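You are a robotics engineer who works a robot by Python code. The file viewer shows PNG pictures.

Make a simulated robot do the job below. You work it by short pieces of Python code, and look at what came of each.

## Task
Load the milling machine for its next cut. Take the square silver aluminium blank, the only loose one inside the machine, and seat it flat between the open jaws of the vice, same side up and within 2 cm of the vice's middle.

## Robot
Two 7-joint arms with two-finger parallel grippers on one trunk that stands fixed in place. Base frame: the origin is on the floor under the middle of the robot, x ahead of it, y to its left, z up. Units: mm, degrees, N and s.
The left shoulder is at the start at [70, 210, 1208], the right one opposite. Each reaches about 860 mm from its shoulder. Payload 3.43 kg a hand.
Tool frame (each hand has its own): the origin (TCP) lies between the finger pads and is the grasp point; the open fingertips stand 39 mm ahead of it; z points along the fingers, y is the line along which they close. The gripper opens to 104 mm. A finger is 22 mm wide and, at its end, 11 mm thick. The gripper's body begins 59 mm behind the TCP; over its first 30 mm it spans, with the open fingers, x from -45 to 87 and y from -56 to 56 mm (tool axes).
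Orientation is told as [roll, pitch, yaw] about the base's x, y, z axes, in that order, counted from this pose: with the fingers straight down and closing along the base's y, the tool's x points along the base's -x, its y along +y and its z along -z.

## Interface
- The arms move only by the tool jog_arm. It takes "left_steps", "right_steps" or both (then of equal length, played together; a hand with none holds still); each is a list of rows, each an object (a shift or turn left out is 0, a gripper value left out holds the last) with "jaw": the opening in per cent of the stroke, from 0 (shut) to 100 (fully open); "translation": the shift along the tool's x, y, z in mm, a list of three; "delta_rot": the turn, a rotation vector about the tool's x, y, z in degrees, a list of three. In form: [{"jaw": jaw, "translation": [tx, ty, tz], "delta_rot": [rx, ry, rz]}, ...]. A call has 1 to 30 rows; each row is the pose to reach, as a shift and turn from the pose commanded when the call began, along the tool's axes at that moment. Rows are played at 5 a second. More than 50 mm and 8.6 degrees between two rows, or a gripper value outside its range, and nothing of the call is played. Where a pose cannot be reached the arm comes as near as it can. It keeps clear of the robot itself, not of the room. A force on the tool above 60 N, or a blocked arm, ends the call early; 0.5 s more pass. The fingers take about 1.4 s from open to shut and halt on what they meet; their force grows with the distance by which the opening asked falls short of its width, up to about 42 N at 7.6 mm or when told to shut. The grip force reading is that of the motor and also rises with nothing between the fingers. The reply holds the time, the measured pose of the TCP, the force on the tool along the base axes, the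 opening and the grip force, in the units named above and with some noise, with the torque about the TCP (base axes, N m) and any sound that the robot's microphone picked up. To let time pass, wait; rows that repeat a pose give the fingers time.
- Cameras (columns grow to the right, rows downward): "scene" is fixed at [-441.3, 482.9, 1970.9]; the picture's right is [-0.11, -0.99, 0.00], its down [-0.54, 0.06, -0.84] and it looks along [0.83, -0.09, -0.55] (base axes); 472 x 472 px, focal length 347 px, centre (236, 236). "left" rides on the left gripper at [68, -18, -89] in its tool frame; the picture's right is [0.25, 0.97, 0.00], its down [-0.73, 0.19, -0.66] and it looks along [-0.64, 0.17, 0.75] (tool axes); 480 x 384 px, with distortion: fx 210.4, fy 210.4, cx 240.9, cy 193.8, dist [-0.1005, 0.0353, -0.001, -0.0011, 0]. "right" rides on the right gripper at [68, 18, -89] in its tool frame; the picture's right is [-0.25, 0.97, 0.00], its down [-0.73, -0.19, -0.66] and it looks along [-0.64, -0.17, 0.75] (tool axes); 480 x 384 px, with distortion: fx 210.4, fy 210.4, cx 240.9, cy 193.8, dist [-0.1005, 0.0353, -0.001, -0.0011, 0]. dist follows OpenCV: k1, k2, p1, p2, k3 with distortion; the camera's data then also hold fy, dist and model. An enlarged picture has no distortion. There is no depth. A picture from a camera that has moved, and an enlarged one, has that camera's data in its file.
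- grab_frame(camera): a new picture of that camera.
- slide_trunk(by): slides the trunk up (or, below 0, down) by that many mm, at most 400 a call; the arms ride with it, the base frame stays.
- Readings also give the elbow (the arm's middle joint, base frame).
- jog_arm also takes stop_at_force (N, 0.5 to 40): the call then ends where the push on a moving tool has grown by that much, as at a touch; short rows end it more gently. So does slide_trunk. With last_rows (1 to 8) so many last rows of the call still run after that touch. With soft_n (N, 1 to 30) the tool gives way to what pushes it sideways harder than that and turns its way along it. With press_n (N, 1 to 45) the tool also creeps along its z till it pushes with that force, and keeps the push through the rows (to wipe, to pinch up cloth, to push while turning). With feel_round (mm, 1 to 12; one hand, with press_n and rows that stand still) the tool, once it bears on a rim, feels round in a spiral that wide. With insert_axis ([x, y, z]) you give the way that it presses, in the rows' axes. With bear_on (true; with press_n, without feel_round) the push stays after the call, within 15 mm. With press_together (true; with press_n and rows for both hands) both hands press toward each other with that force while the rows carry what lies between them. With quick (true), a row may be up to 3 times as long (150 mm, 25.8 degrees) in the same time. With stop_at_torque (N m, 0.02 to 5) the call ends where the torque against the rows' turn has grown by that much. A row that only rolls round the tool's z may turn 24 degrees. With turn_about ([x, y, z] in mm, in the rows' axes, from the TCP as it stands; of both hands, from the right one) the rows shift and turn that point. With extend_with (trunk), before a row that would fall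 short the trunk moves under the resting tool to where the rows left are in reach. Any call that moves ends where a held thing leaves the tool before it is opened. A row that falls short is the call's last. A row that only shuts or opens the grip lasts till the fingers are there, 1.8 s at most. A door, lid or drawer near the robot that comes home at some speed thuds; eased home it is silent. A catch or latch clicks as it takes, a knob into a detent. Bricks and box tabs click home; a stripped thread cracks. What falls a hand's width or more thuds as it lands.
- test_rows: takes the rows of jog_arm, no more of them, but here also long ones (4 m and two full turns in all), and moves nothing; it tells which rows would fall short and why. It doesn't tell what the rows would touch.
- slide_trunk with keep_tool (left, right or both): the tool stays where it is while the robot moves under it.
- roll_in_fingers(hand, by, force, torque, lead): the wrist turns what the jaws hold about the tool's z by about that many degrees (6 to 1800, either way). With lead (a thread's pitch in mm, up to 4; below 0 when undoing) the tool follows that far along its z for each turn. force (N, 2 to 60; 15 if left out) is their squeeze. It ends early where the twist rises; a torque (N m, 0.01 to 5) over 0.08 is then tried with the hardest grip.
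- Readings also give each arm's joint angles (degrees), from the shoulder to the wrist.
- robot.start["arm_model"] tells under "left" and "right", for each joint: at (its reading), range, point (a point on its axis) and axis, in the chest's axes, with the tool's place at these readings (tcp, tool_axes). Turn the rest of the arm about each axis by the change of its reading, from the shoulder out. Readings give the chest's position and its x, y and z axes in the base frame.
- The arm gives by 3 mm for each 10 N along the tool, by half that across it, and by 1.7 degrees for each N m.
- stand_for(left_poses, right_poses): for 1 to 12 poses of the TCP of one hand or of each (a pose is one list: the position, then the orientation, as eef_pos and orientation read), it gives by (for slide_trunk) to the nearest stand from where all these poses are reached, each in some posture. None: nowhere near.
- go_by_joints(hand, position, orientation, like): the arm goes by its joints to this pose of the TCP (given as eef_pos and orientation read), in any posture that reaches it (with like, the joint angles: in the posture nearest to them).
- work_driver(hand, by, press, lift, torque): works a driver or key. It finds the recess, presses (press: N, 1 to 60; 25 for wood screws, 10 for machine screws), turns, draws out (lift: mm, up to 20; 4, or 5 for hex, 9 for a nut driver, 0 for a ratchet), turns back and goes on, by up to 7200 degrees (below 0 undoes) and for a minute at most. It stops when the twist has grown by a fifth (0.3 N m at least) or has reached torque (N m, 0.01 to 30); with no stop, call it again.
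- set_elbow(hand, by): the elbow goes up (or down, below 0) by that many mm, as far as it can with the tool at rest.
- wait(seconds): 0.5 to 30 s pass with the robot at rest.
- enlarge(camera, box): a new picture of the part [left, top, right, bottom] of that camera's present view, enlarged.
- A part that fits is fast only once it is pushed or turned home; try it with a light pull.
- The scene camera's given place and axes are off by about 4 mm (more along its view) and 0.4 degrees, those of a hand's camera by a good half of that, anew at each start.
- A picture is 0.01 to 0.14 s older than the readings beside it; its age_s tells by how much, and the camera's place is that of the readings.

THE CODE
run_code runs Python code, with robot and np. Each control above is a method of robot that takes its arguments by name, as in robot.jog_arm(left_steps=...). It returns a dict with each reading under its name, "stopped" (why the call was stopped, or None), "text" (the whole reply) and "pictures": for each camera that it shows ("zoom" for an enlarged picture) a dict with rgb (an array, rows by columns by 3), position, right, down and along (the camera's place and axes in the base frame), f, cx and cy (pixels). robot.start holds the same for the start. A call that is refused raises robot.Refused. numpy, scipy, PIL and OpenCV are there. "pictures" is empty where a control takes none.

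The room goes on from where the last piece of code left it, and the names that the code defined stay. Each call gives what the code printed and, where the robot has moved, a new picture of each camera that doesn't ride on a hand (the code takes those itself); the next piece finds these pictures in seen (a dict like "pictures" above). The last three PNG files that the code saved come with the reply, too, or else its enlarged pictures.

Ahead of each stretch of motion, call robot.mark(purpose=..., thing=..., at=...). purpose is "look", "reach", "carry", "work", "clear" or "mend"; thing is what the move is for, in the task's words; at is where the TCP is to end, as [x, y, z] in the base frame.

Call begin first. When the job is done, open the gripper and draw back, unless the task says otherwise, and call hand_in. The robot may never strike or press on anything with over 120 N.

Request:
begin()

```text
The code runs in /workdir/runs/start0.
time_s: 0.0
left_eef_pos: [347.9, 455.0, 1498.0]
left_orientation: [0.1, 0.1, -0.1]
left_force: [-0.7, 0.8, 0.1]
left_moment: [0.0, 0.01, 0.0]
left_width: 104.0
left_grip_force: 0.0
left_joint angles: [167.7, 6.2, 134.5, 52.0, -10.8, 115.1, 124.6]
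left_elbow: [164.6, 267.9, 1545.9]
right_eef_pos: [319.6, -145.4, 1421.7]
right_orientation: [0.0, 0.2, 0.1]
right_force: [0.3, 0.3, -0.9]
right_moment: [-0.02, -0.02, 0.0]
right_width: 104.1
right_grip_force: 0.1
right_joint angles: [169.5, 22.3, -140.6, 88.0, 72.8, 115.1, -70.4]
right_elbow: [154.2, -324.3, 1535.0]
trunk travel left (down, up): [-703.0, 237.0]
chest position: [3.6, 2.0, 1208.4]
chest axes: [[1.0, 0.0, -0.0024], [0.0, 1.0, -0.0005], [0.0024, 0.0005, 1.0]]
at 0 s; pictures: scene
```

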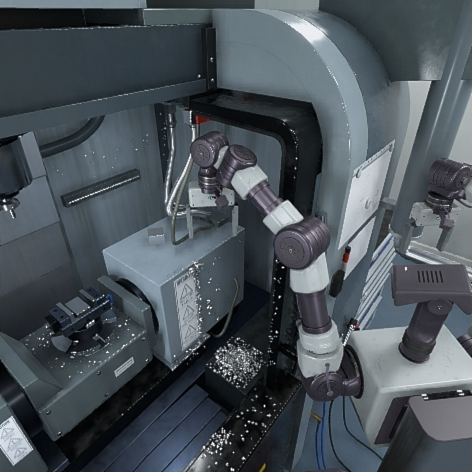

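```python
from PIL import Image
import json
print({k:(v if k not in('pictures','arm_model') else None) for k,v in robot.start.items()})
print(robot.start['arm_model'])
s=robot.start['pictures']['scene']
print({k:v for k,v in s.items() if k!='rgb'})
z1=robot.enlarge(camera='scene',box=[30,270,140,380])['pictures']['zoom']
z2=robot.enlarge(camera='scene',box=[120,195,200,275])['pictures']['zoom']
l=robot.grab_frame(camera='left')['pictures']['left']
print({k:v for k,v in z1.items() if k!='rgb'},z1['rgb'].shape)
print({k:v for k,v in l.items() if k!='rgb'})
Image.fromarray(z1['rgb']).save('z1.png');Image.fromarray(z2['rgb']).save('z2.png');Image.fromarray(l['rgb']).resize((960,768),Image.LANCZOS).save('l.png')
```

```text
{'stopped': None, 'text': 'time_s: 0.0\nleft_eef_pos: [347.9, 455.0, 1498.0]\nleft_orientation: [0.1, 0.1, -0.1]\nleft_force: [-0.7, 0.8, 0.1]\nleft_moment: [0.0, 0.01, 0.0]\nleft_width: 104.0\nleft_grip_force: 0.0\nleft_joint angles: [167.7, 6.2, 134.5, 52.0, -10.8, 115.1, 124.6]\nleft_elbow: [164.6, 267.9, 1545.9]\nright_eef_pos: [319.6, -145.4, 1421.7]\nright_orientation: [0.0, 0.2, 0.1]\nright_force: [0.3, 0.3, -0.9]\nright_moment: [-0.02, -0.02, 0.0]\nright_width: 104.1\nright_grip_force: 0.1\nright_joint angles: [169.5, 22.3, -140.6, 88.0, 72.8, 115.1, -70.4]\nright_elbow: [154.2, -324.3, 1535.0]\ntrunk travel left (down, up): [-703.0, 237.0]\nchest position: [3.6, 2.0, 1208.4]\nchest axes: [[1.0, 0.0, -0.0024], [0.0, 1.0, -0.0005], [0.0024, 0.0005, 1.0]]', 'time_s': 0.0, 'left_eef_pos': [347.9, 455.0, 1498.0], 'left_orientation': [0.1, 0.1, -0.1], 'left_force': [-0.7, 0.8, 0.1], 'left_moment': [0.0, 0.01, 0.0], 'left_width': 104.0, 'left_grip_force': 0.0, 'left_joint angles': [167.7, 6.2, 134.5, 52.0, -10.8, 115.1, 124.6], 'left_elbow': [164.6, 267.9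, 1545.9], 'right_eef_pos': [319.6, -145.4, 1421.7], 'right_orientation': [0.0, 0.2, 0.1], 'right_force': [0.3, 0.3, -0.9], 'right_moment': [-0.02, -0.02, 0.0], 'right_width': 104.1, 'right_grip_force': 0.1, 'right_joint angles': [169.5, 22.3, -140.6, 88.0, 72.8, 115.1, -70.4], 'right_elbow': [154.2, -324.3, 1535.0], 'trunk travel left (down, up)': [-703.0, 237.0], 'chest position': [3.6, 2.0, 1208.4], 'chest axes': [[1.0, 0.0, -0.0024], [0.0, 1.0, -0.0005], [0.0024, 0.0005, 1.0]], 'pictures': None, 'arm_model': None}
{'left': {'at': [167.66, 6.16, 134.5, 52.03, -10.78, 115.1, 124.56], 'range': [[-66.0, 170.0], [-23.0, 147.0], [-147.0, 147.0], [2.0, 144.0], [-84.0, 84.0], [-115.0, 115.0], [-172.0, 172.0]], 'point': [[67.1, 138.2, 0.5], [67.1, 208.9, 0.5], [89.5, 220.2, 104.1], [162.0, 268.3, 338.9], [301.1, 397.1, 460.5], [339.8, 453.4, 493.0], [340.1, 453.6, 438.0]], 'axis': [[0.0, -1.0, -0.0005], [-0.9774, -0.0001, 0.2114], [-0.2102, -0.1068, -0.9718], [-0.7131, 0.6968, 0.0776], [0.2458, 0.3522, -0.9031], [-0.8233, 0.5677, -0.0027], [-0.0056, -0.0033, 1.0]], 'slides': [False, False, False, False, False, False, False], 'tcp': [340.9, 454.1, 293.5], 'tool_axes': [[-1.0, 0.0004, -0.0056], [0.0004, 1.0, 0.0033], [0.0056, 0.0033, -1.0]]}, 'right': {'at': [169.45, 22.3, -140.62, 88.01, 72.78, 115.1, -70.37], 'range': [[-66.0, 170.0], [-23.0, 147.0], [-147.0, 147.0], [2.0, 144.0], [-84.0, 84.0], [-115.0, 115.0], [-172.0, 172.0]], 'point': [[67.1, -139.5, 0.3], [67.1, -210.2, 0.3], [84.9, -250.7, 97.2], [150.8, -327.3, 326.3], [335.5, -211.5, 382.6], [312.4, -146.9, 414.6], [312.6, -146.9, 359.6]], 'axis': [[0.0, -1.0, -0.0005], [0.9835, 0.0001, -0.1806], [0.1671, -0.38, 0.9098], [-0.571, 0.7149, 0.4035], [0.1391, -0.4001, 0.9058], [-0.9418, -0.336, -0.0038], [0.0038, 0.0006,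 -1.0]], 'slides': [False, False, False, False, False, False, False], 'tcp': [313.1, -146.8, 215.2], 'tool_axes': [[-1.0, -0.0001, -0.0038], [-0.0001, 1.0, 0.0006], [0.0038, 0.0006, -1.0]]}}
{'position': array([-441.3,  482.9, 1970.9]), 'right': array([-0.1112, -0.9938,  0.    ]), 'down': array([-0.543 ,  0.0607, -0.8375]), 'along': array([ 0.8323, -0.0931, -0.5464]), 'f': 347.1, 'cx': 236.0, 'cy': 236.0, 'age_s': 0.024}
{'position': array([-441.3,  482.9, 1970.9]), 'right': array([-0.1112, -0.9938,  0.    ]), 'down': array([-0.543 ,  0.0607, -0.8375]), 'along': array([ 0.8323, -0.0931, -0.5464]), 'f': 1489.4, 'cx': 883.9, 'cy': -145.9, 'age_s': 0.024} (472, 472, 3)
{'position': array([ 279.8,  436.5, 1589.4]), 'right': array([-2.523e-01,  9.677e-01,  9.000e-04]), 'down': array([0.729 , 0.1894, 0.6578]), 'along': array([ 0.6363,  0.1667, -0.7532]), 'f': 210.4, 'cx': 240.9, 'cy': 193.8, 'fy': 210.4, 'dist': array([-0.1005,  0.0353, -0.001 , -0.0011,  0.    ]), 'model': 'radial', 'age_s': 0.036}
at 0 s; pictures: z1.png, z2.png, l.png
```

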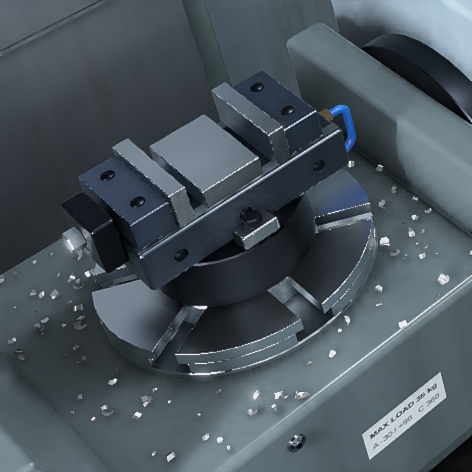

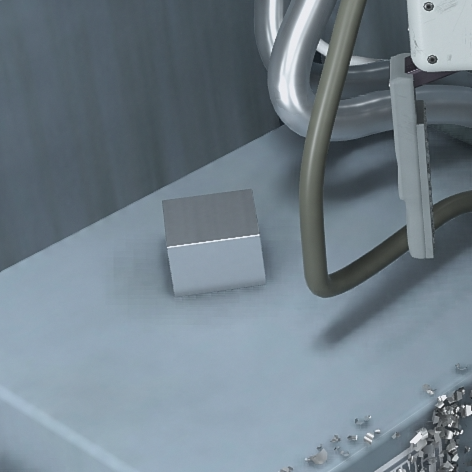

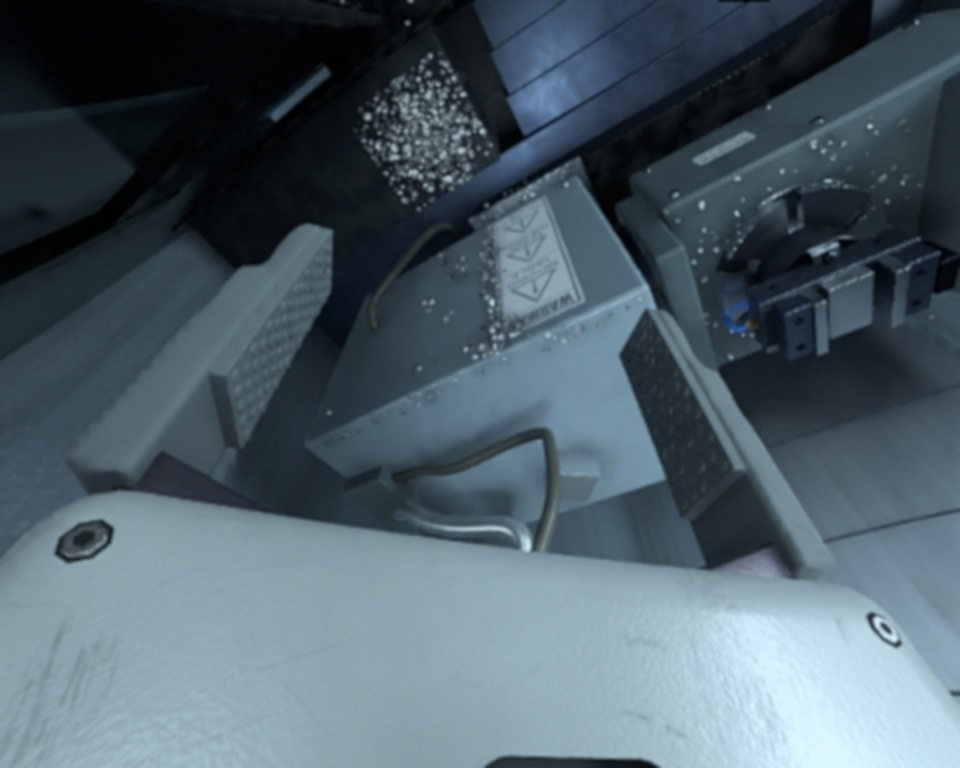

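```python
def zoom(cam,box,name=None,scale=2):
    z=robot.enlarge(camera=cam,box=box)['pictures']['zoom']
    if name:
        im=Image.fromarray(z['rgb']); im=im.resize((im.width*scale,im.height*scale),Image.LANCZOS); im.save(name)
    return z
sv=zoom('scene',[42,277,122,357],'a.png')
lv=zoom('left',[355,95,480,195],'b.png')
lb=zoom('left',[250,205,330,269],'c.png')
for z in (sv,lv,lb): print({k:v for k,v in z.items() if k!='rgb'},z['rgb'].shape)
```

```text
{'position': array([-441.3,  482.9, 1970.9]), 'right': array([-0.1112, -0.9938,  0.    ]), 'down': array([-0.543 ,  0.0607, -0.8375]), 'along': array([ 0.8323, -0.0931, -0.5464]), 'f': 2047.9, 'cx': 1144.6, 'cy': -241.9, 'age_s': 0.024} (472, 472, 3)
{'position': array([ 279.8,  436.5, 1589.4]), 'right': array([-2.523e-01,  9.677e-01,  9.000e-04]), 'down': array([0.729 , 0.1894, 0.6578]), 'along': array([ 0.6363,  0.1667, -0.7532]), 'f': 716.2, 'cx': -400.3, 'cy': 369.1, 'age_s': 0.036} (384, 480, 3)
{'position': array([ 279.8,  436.5, 1589.4]), 'right': array([-2.523e-01,  9.677e-01,  9.000e-04]), 'down': array([0.729 , 0.1894, 0.6578]), 'along': array([ 0.6363,  0.1667, -0.7532]), 'f': 1215.5, 'cx': -52.3, 'cy': -64.7, 'age_s': 0.036} (384, 480, 3)
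at 0 s; pictures: a.png, b.png, c.png
```

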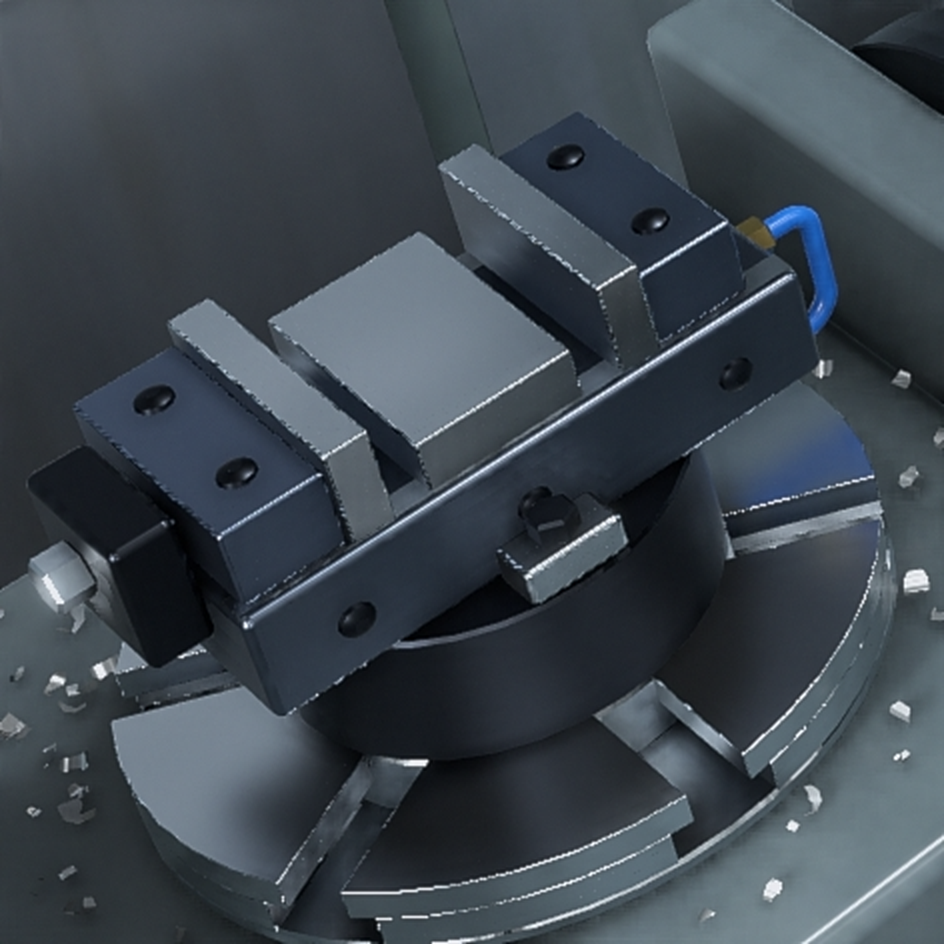

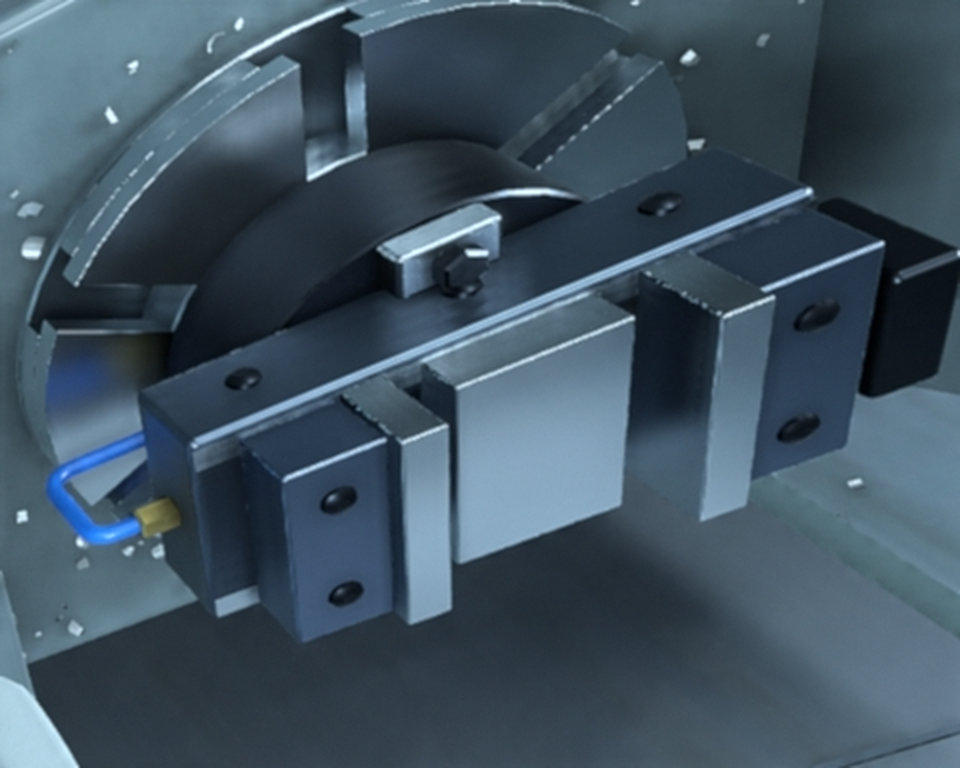

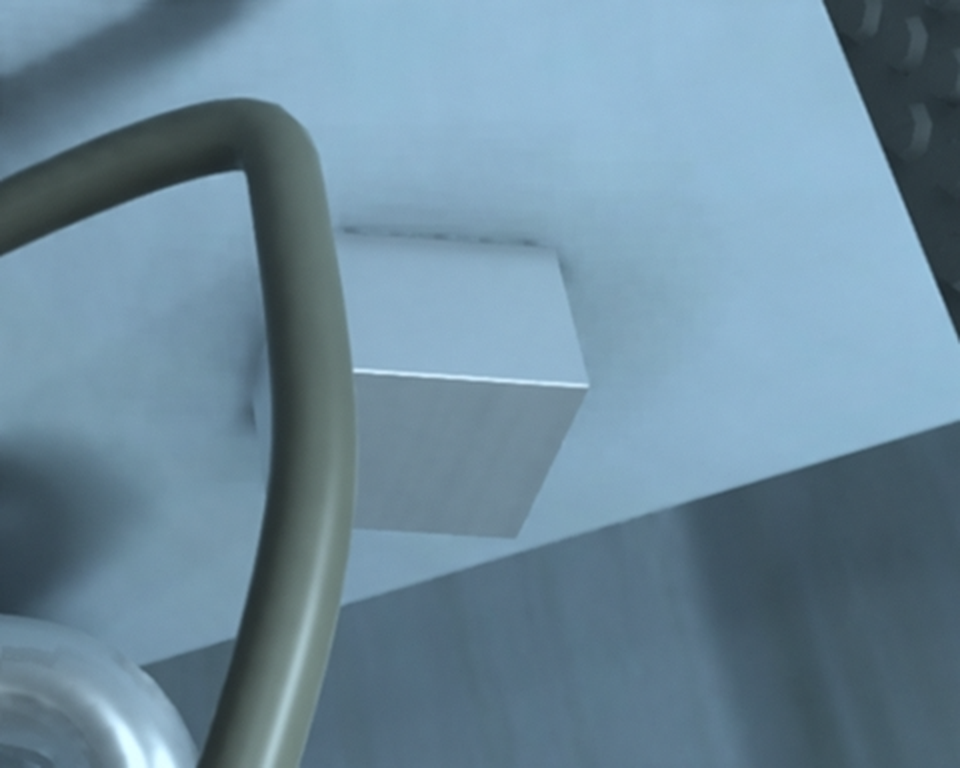

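```python
def ray(p,u,v,scale=2):
    u=u/scale; v=v/scale
    d=p['along']+p['right']*(u-p['cx'])/p['f']+p['down']*(v-p['cy'])/p['f']
    return np.array(p['position'],float),d/np.linalg.norm(d)
def tri(*rs):
    A=np.zeros((3,3));b=np.zeros(3)
    for o,d in rs:
        M=np.eye(3)-np.outer(d,d);A+=M;b+=M@o
    x=np.linalg.solve(A,b)
    return x,[round(float(np.linalg.norm(np.cross(x-o,d))),1) for o,d in rs]
def onz(r,z):
    o,d=r; return o+d*(z-o[2])/d[2]
def proj(p,x,scale=2):
    q=np.array(x)-p['position']
    return np.array([p['cx']+p['f']*(q@p['right'])/(q@p['along']),p['cy']+p['f']*(q@p['down'])/(q@p['along'])])*scale
np.set_printoptions(precision=1,suppress=True)
pts={'sBL':((270,320),(621,507)),'sBR':((420,232),(459,563)),'sFR':((571,349),(457,388)),'sFL':((417,443),(634,318)),
'rBI':((440,165),(451,609)),'rBO':((474,144),(411,624)),'rFO':((636,265),(402,441)),'rFI':((598,290),(448,424)),
'lBO':((168,322),(747,505)),'lBI':((208,299),(701,520)),'lFI':((366,431),(722,316)),'lFO':((326,457),(774,297))}
V={}
for k,(a,b) in pts.items():
    V[k],e=tri(ray(sv,*a),ray(lv,*b)); print(k,V[k],e)
sb=zoom('scene',[136,216,176,256],'a.png')
sw=zoom('scene',[90,80,290,280],'b.png')
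sw2=zoom('scene',[0,100,236,336],'c.png')
```

```text
sBL [ 398.5  922.9 1207.4] [1.0, 1.0]
sBR [ 428.9  892.7 1206.7] [0.6, 0.6]
sFR [ 378.4  841.7 1207.2] [0.6, 0.6]
sFL [ 348.1  872.4 1207.4] [0.5, 0.5]
rBI [ 437.8  886.1 1222. ] [0.5, 0.5]
rBO [ 446.3  879.5 1221.3] [0.5, 0.5]
rFO [ 392.7  825.2 1221.3] [0.4, 0.4]
rFI [ 384.6  833.2 1221.3] [0.7, 0.7]
lBO [ 384.   940.  1222.3] [0.8, 0.8]
lBI [ 391.8  932.5 1221.8] [0.6, 0.6]
lFI [ 339.1  878.9 1221.5] [0.5, 0.5]
lFO [ 331.1  886.4 1221.9] [0.9, 0.9]
at 0 s; pictures: a.png, b.png, c.png
```

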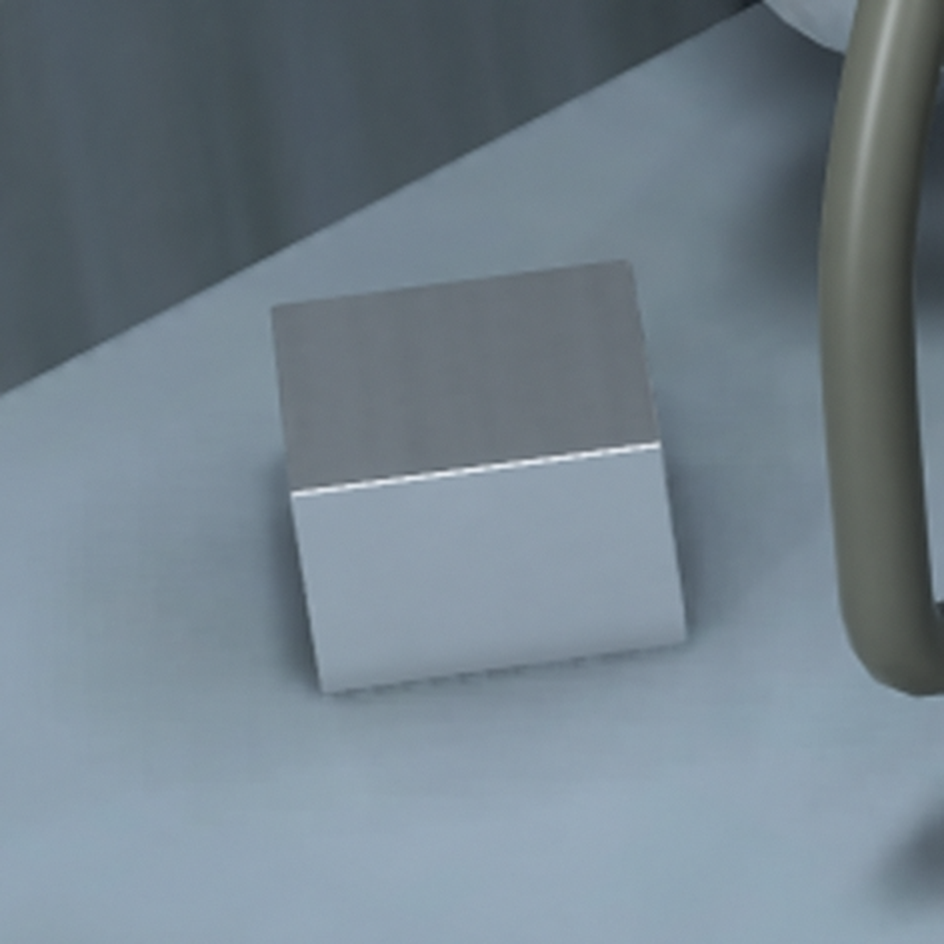

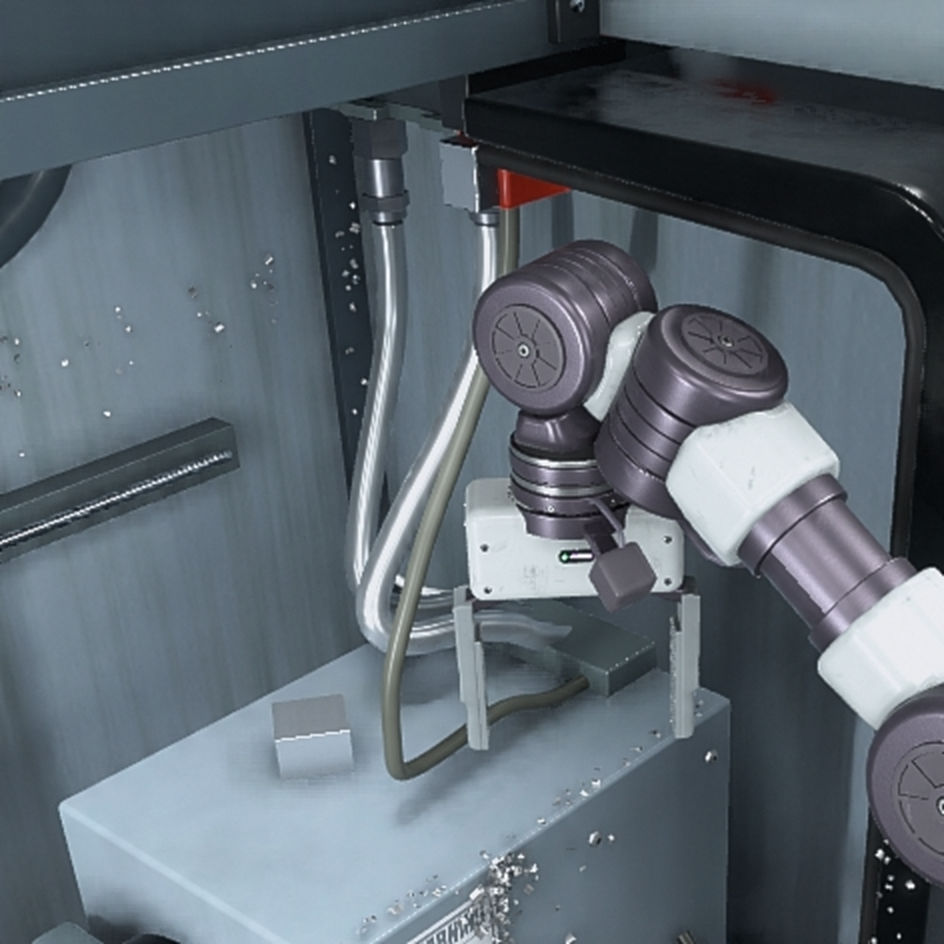

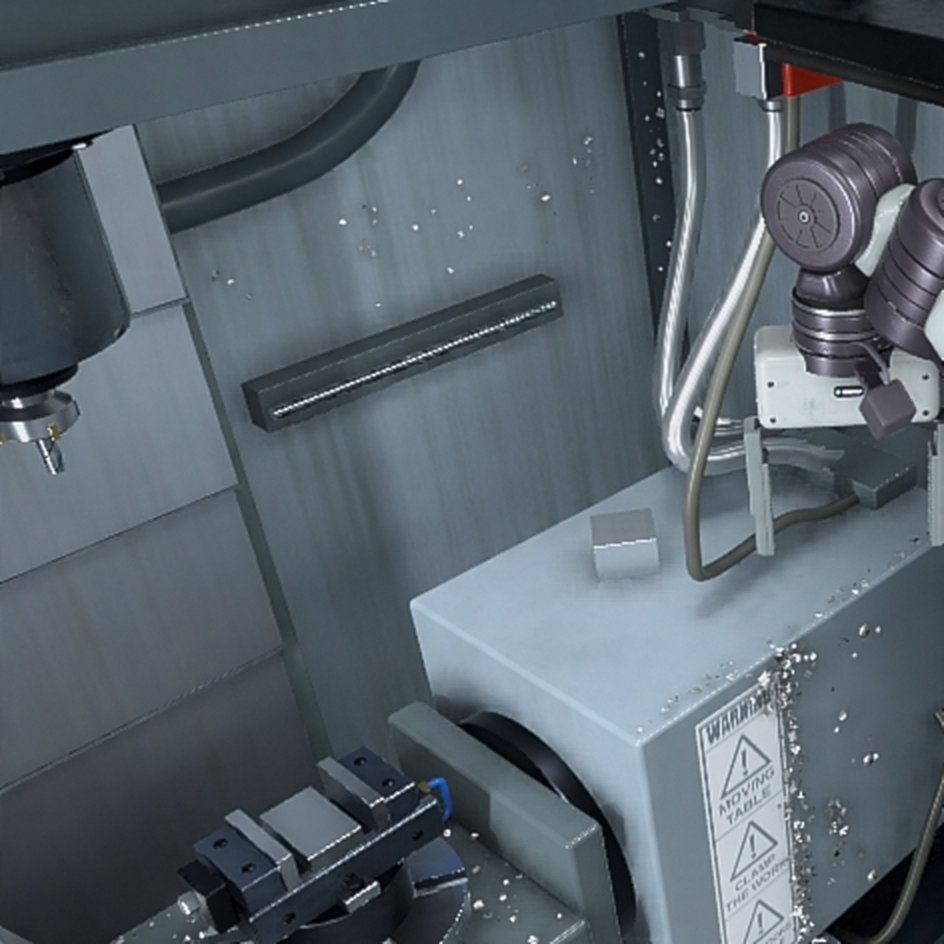

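```python
B={}
for k,(a,b) in {'tFL':((292,494),(588,385)),'tBL':((271,306),(517,538)),'bFL':((322,694),(556,249))}.items():
    B[k],e=tri(ray(sb,*a),ray(lb,*b)); print(k,B[k],e)
zt=(B['tFL'][2]+B['tBL'][2])/2
for k,a in {'BL':(271,306),'BR':(630,259),'FR':(661,446),'FL':(292,494)}.items():
    B[k]=onz(ray(sb,*a),zt);print(k,B[k])
for a,b in (('FL','BL'),('FR','BR'),('FR','FL'),('BR','BL')):
    d=B[b]-B[a];print(a,b,np.linalg.norm(d),np.degrees(np.arctan2(d[1],d[0])))
for a,b in (('sFL','sBL'),('sFR','sBR'),('rFI','rBI'),('lFI','lBI'),('rFI','lFI'),('rBI','lBI'),('sFR','sFL')):
    d=V[b]-V[a];print(a,b,np.linalg.norm(d),np.degrees(np.arctan2(d[1],d[0])))
print(np.mean([B[k] for k in('BL','BR','FR','FL')],0),np.mean([V[k] for k in('rFI','rBI','lFI','lBI')],0),np.mean([V[k] for k in('sBL','sBR','sFR','sFL')],0))
lw=zoom('left',[170,170,340,306],'a.png')
r=robot.grab_frame(camera='right')['pictures']['right']
Image.fromarray(r['rgb']).resize((960,768),Image.LANCZOS).save('b.png')
Image.fromarray(s['rgb']).resize((944,944),Image.LANCZOS).save('c.png')
```

```text
tFL [ 647.1  683.1 1275.7] [0.0, 0.0]
tBL [ 702.3  691.6 1276.2] [0.1, 0.1]
bFL [ 646.3  683.5 1239. ] [0.3, 0.3]
BL [ 702.8  691.7 1276. ]
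BR [ 711.   635.5 1276. ]
FR [ 654.1  627.1 1276. ]
FL [ 646.6  683.  1276. ]
FL BL 56.91005319116102 8.873854734952344
FR BR 57.513525785361104 8.399624511573446
FR FL 56.36234096305797 97.6299000636437
BR BL 56.828489764466966 98.24663689921704
sFL sBL 71.34528835508594 45.11190737853873
sFR sBR 71.74824568422073 45.34675255393583
rFI rBI 75.0475094989873 44.86655799728582
lFI lBI 75.18151815527317 45.4682224067341
rFI lFI 64.49278224296215 134.90425617778823
rBI lBI 65.28230187775388 134.78773937212634
sFR sFL 43.147159252686905 134.65683444586102
[ 678.6  659.3 1276. ] [ 388.4  882.7 1221.7] [ 388.5  882.4 1207.2]
at 0 s; pictures: a.png, b.png, c.png
```

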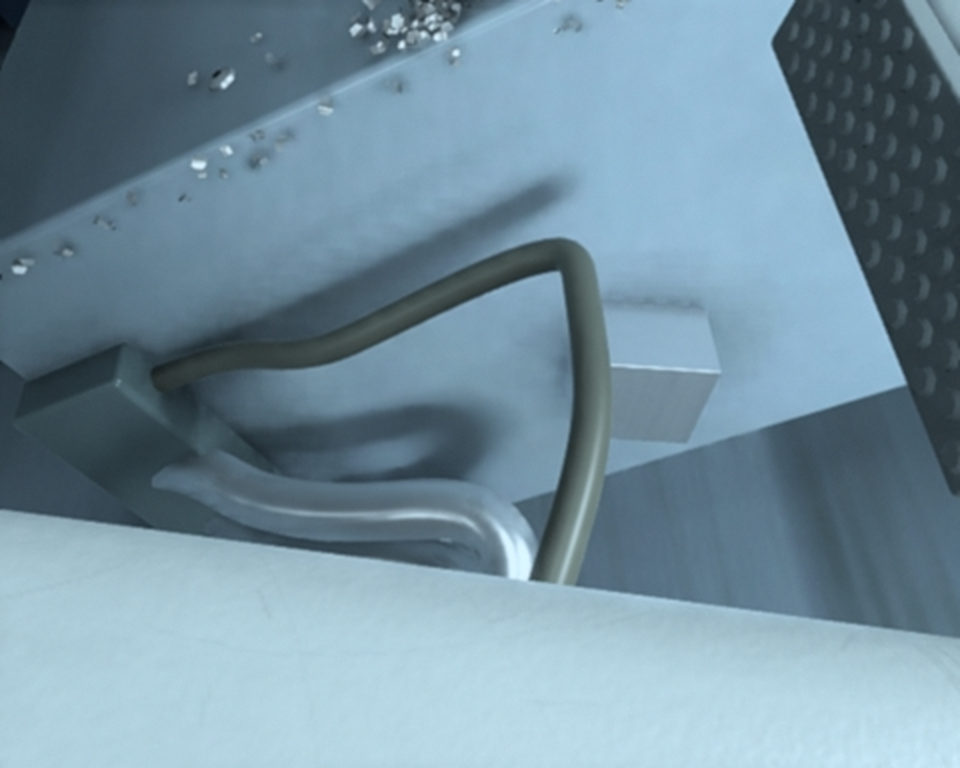

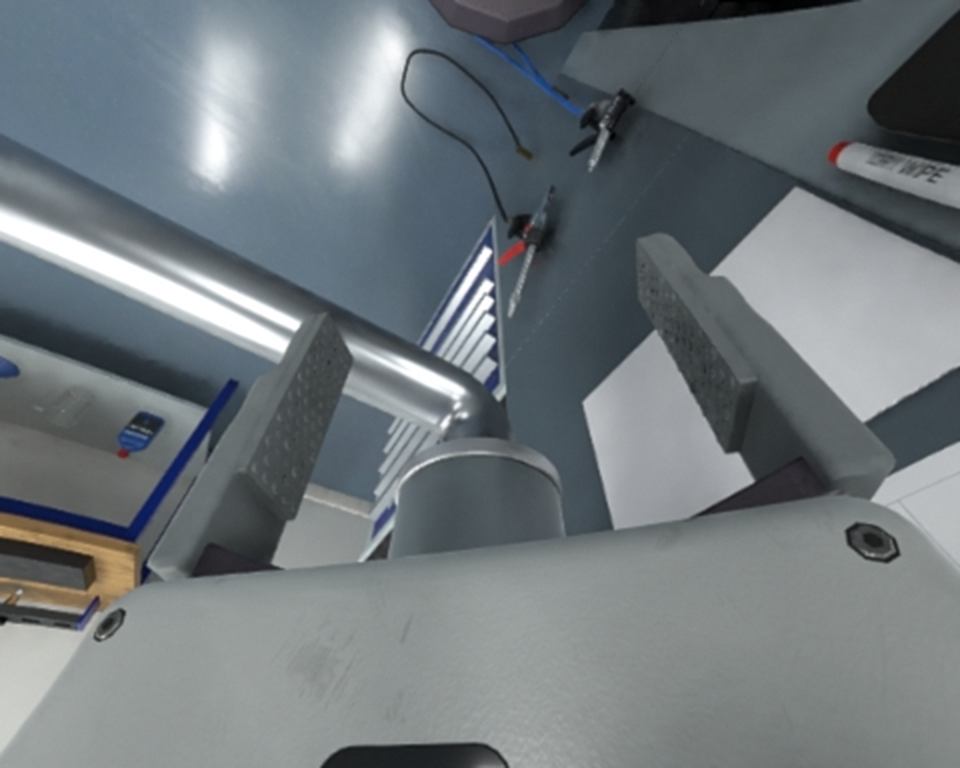

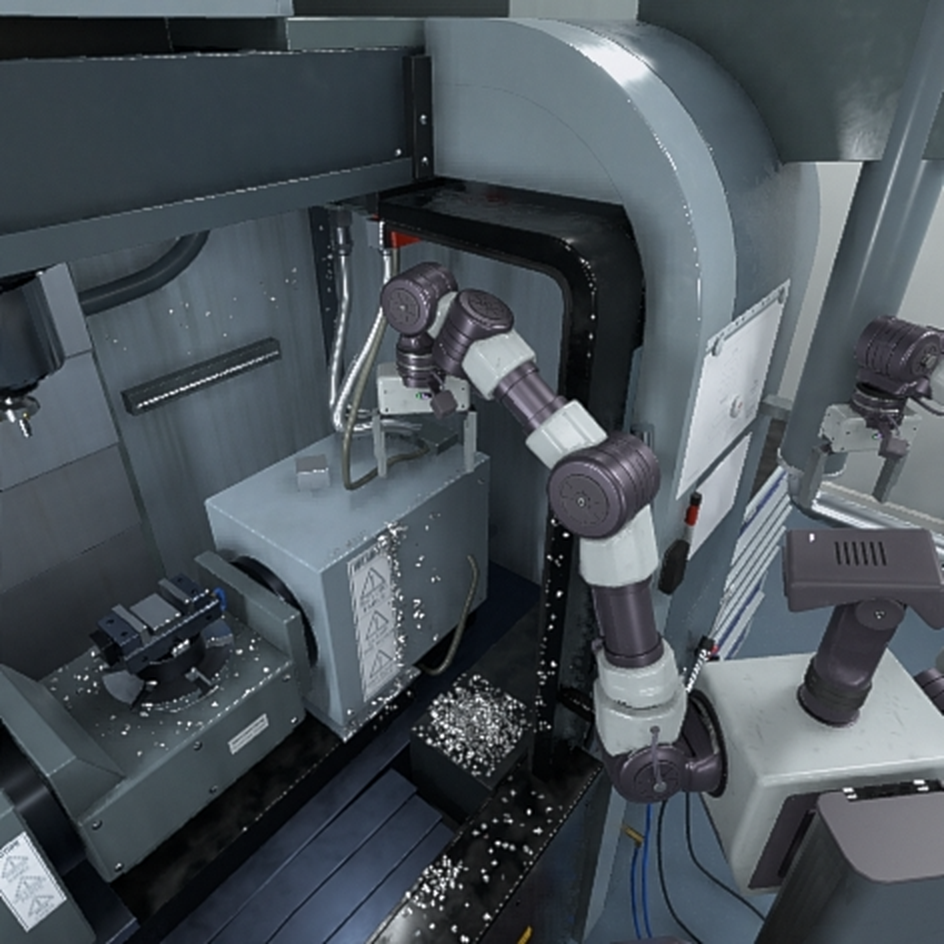

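```python
U=np.array([1,1,0])/2**.5; W=np.array([-1,1,0])/2**.5
def mf(x): return np.array([x@U,x@W,x[2]])
# cable: scene polyline & left polyline
cs=[(402,772),(394,740),(393,690),(400,640),(413,580),(432,520),(460,450),(484,390),(508,260),(510,210)]
cl=[(572,255),(585,310),(592,380),(588,450),(572,520),(555,575)]
def dens(pl,n=30):
    return [np.array(a)+(np.array(b)-np.array(a))*t for a,b in zip(pl[:-1],pl[1:]) for t in np.linspace(0,1,n)]
for b in cl:
    best=min(((tri(ray(sw,*a),ray(lw,*b)),a) for a in dens(cs)),key=lambda t:t[0][1][0])
    print('cable',b,best)
for k,a in {'hBL':(412,603),'hFL':(640,745)}.items(): x=onz(ray(sw2,*a),1239);print(k,x,mf(x))
x=onz(ray(sw,728,702),1239);print('hFR',x,mf(x))
ld=zoom('left',[0,0,240,192],'a.png')
sd=zoom('scene',[190,250,400,460],'b.png')
su=zoom('scene',[160,10,400,250],'c.png')
```

```text
cable (572, 255) ((array([ 574.6,  583. , 1292.9]), [0.1, 0.1]), array([400.6, 766.5]))
cable (585, 310) ((array([ 576. ,  585.5, 1318.4]), [0.2, 0.2]), array([393.9, 736.6]))
cable (592, 380) ((array([ 574.6,  583. , 1350.7]), [0.3, 0.3]), array([393.2, 700.3]))
cable (588, 450) ((array([ 574.2,  577.5, 1380.1]), [0.2, 0.2]), array([396.6, 664.1]))
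cable (572, 520) ((array([ 583.1,  572.8, 1400. ]), [0.3, 0.3]), array([401.3, 633.8]))
cable (555, 575) ((array([ 589.6,  567.7, 1415.9]), [0.1, 0.1]), array([406.7, 609. ]))
hBL [ 630.   847.9 1239. ] [1045.   154.1 1239. ]
hFL [ 411.6  629.  1239. ] [ 735.8  153.7 1239. ]
hFR [ 722.8  319.7 1239. ] [ 737.1 -285.  1239. ]
at 0 s; pictures: a.png, b.png, c.png
```

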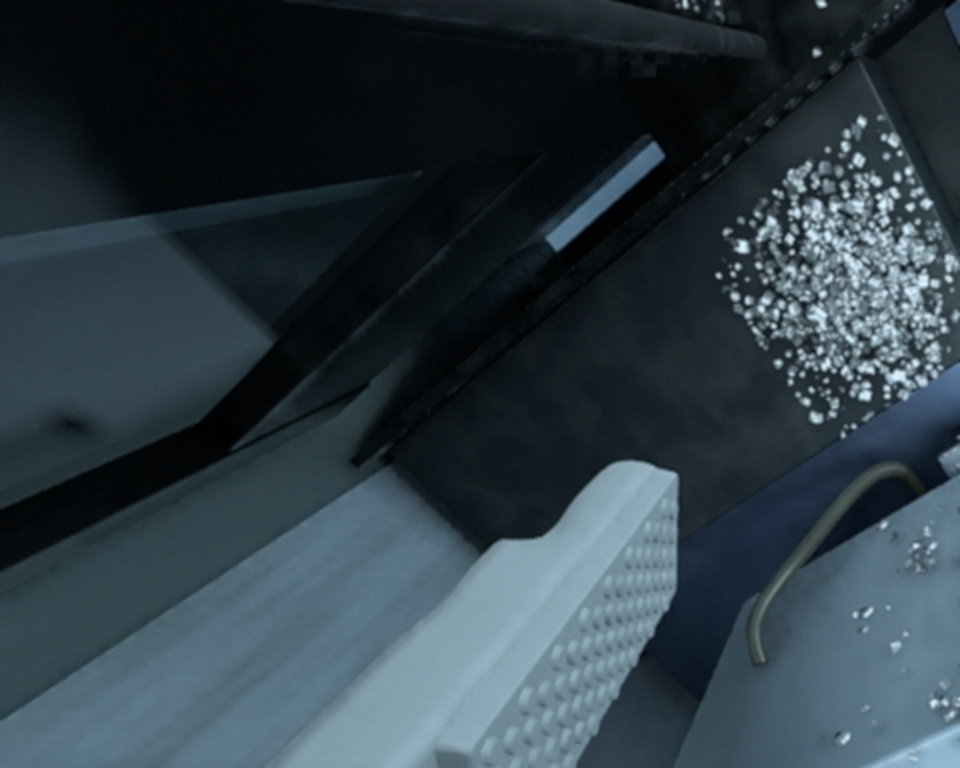

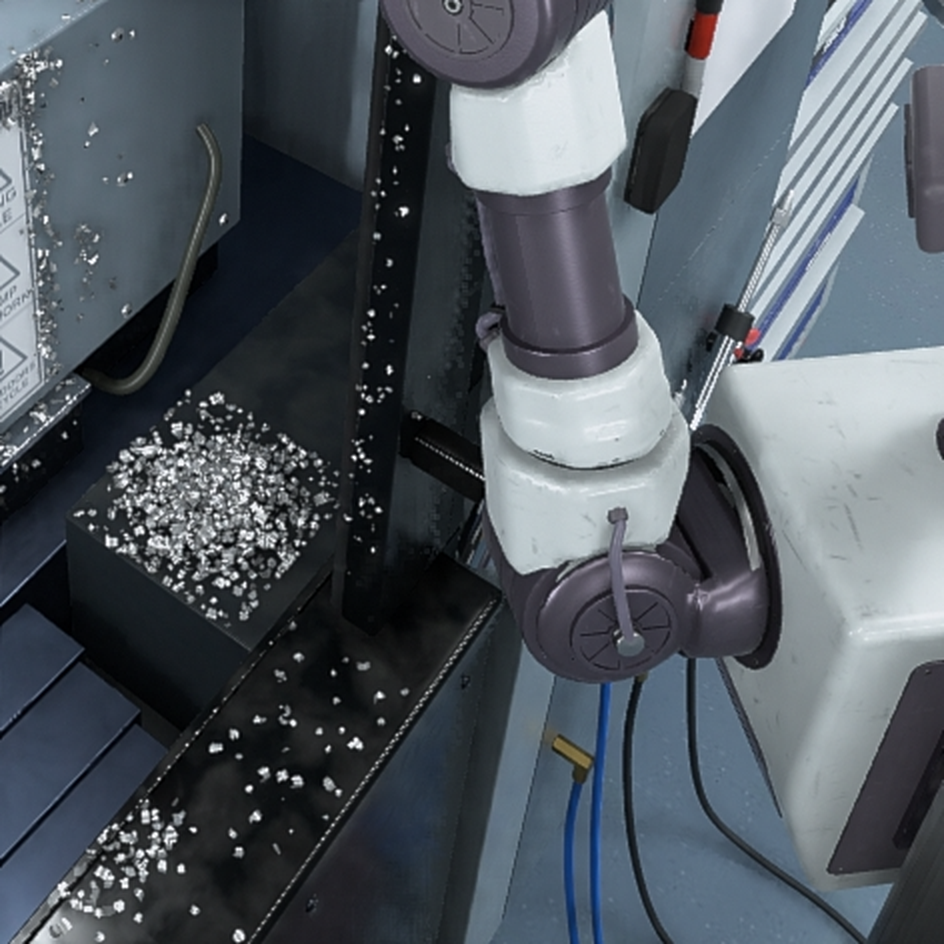

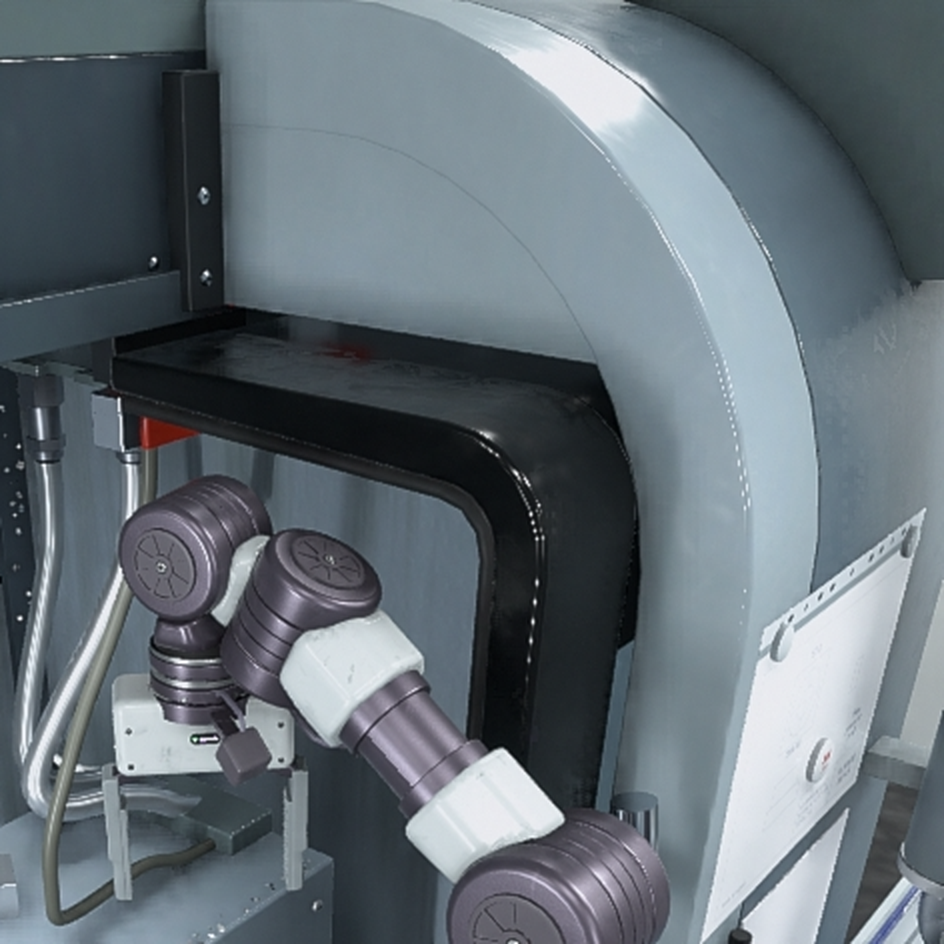

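```python
sg=zoom('scene',[180,125,300,245],'a.png')
sr=zoom('scene',[300,0,472,300],'b.png')
print({k:v for k,v in sr.items() if k!='rgb'},sr['rgb'].shape)
sc=zoom('scene',[140,150,240,250],'c.png')
x,e=tri(ray(sd,67,517),ray(ld,960,250));print(x,e)
x,e=tri(ray(sd,338,612),ray(ld,765,45));print('post foot',x,mf(x),e)
x,e=tri(ray(sd,247,652),ray(ld,865,58));print('box',x,mf(x),e)
from scipy.spatial.transform import Rotation as Rot
AM=robot.start['arm_model']['left']
P0=np.array(AM['point']);A0=np.array(AM['axis']);Q0=np.array(AM['at']);RG=np.array(AM['range'])
def fk(q,cp=np.array([3.6,2.0,1208.4]),ca=np.array(robot.start['chest axes'])):
    R=ca.T.copy();t=np.array(cp,float);Ts=[];ps=[];ax=[]
    for i in range(7):
        ps.append(R@P0[i]+t);ax.append(R@A0[i])
        Ri=Rot.from_rotvec(A0[i]/np.linalg.norm(A0[i])*np.radians(q[i]-Q0[i])).as_matrix()
        t=t+R@(P0[i]-Ri@P0[i]);R=R@Ri;Ts.append((R,t))
    return R@np.array(AM['tcp'])+t,R@np.array(AM['tool_axes']).T,np.array(ps),np.array(ax),Ts
print(fk(Q0)[:3])
for q4 in (2,10,20,30,40):
    print(q4,[round(float(np.linalg.norm((lambda p:p[5]-p[1])(fk([*Q0[:3],q4,q5,0,0])[2]))),1) for q5 in (-60,-40,-20,0,20,40,60)])
```

```text
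{'position': array([-441.3,  482.9, 1970.9]), 'right': array([-0.1, -1. ,  0. ]), 'down': array([-0.5,  0.1, -0.8]), 'along': array([ 0.8, -0.1, -0.5]), 'f': 546.1, 'cx': 100.7, 'cy': 371.3, 'age_s': 0.024} (472, 472, 3)
[369.1 482.4 884.3] [23.9, 23.9]
post foot [292.1 296.2 837.4] [416.    2.9 837.4] [0.9, 0.9]
box [281.1 367.  813.8] [458.3  60.7 813.8] [2.9, 2.9]
(array([ 345.2,  456.2, 1500.9]), array([[-1.,  0.,  0.],
       [ 0.,  1.,  0.],
       [-0.,  0., -1.]]), array([[  70.7,  140.2, 1208.7],
       [  70.7,  210.9, 1208.6],
       [  93.3,  222.3, 1312.2],
       [ 166.4,  270.5, 1546.8],
       [ 305.8,  399.3, 1668. ],
       [ 344.6,  455.6, 1700.4],
       [ 344.8,  455.8, 1645.4]]))
2 [620.6, 639.1, 650.9, 654.9, 650.9, 639.1, 620.6]
10 [622.6, 641.0, 652.8, 656.8, 652.8, 641.0, 622.6]
20 [621.0, 639.1, 650.7, 654.6, 650.7, 639.1, 621.0]
30 [614.8, 632.4, 643.7, 647.5, 643.7, 632.4, 614.8]
40 [604.1, 621.0, 631.8, 635.5, 631.8, 621.0, 604.1]
at 0 s; pictures: a.png, b.png, c.png
```

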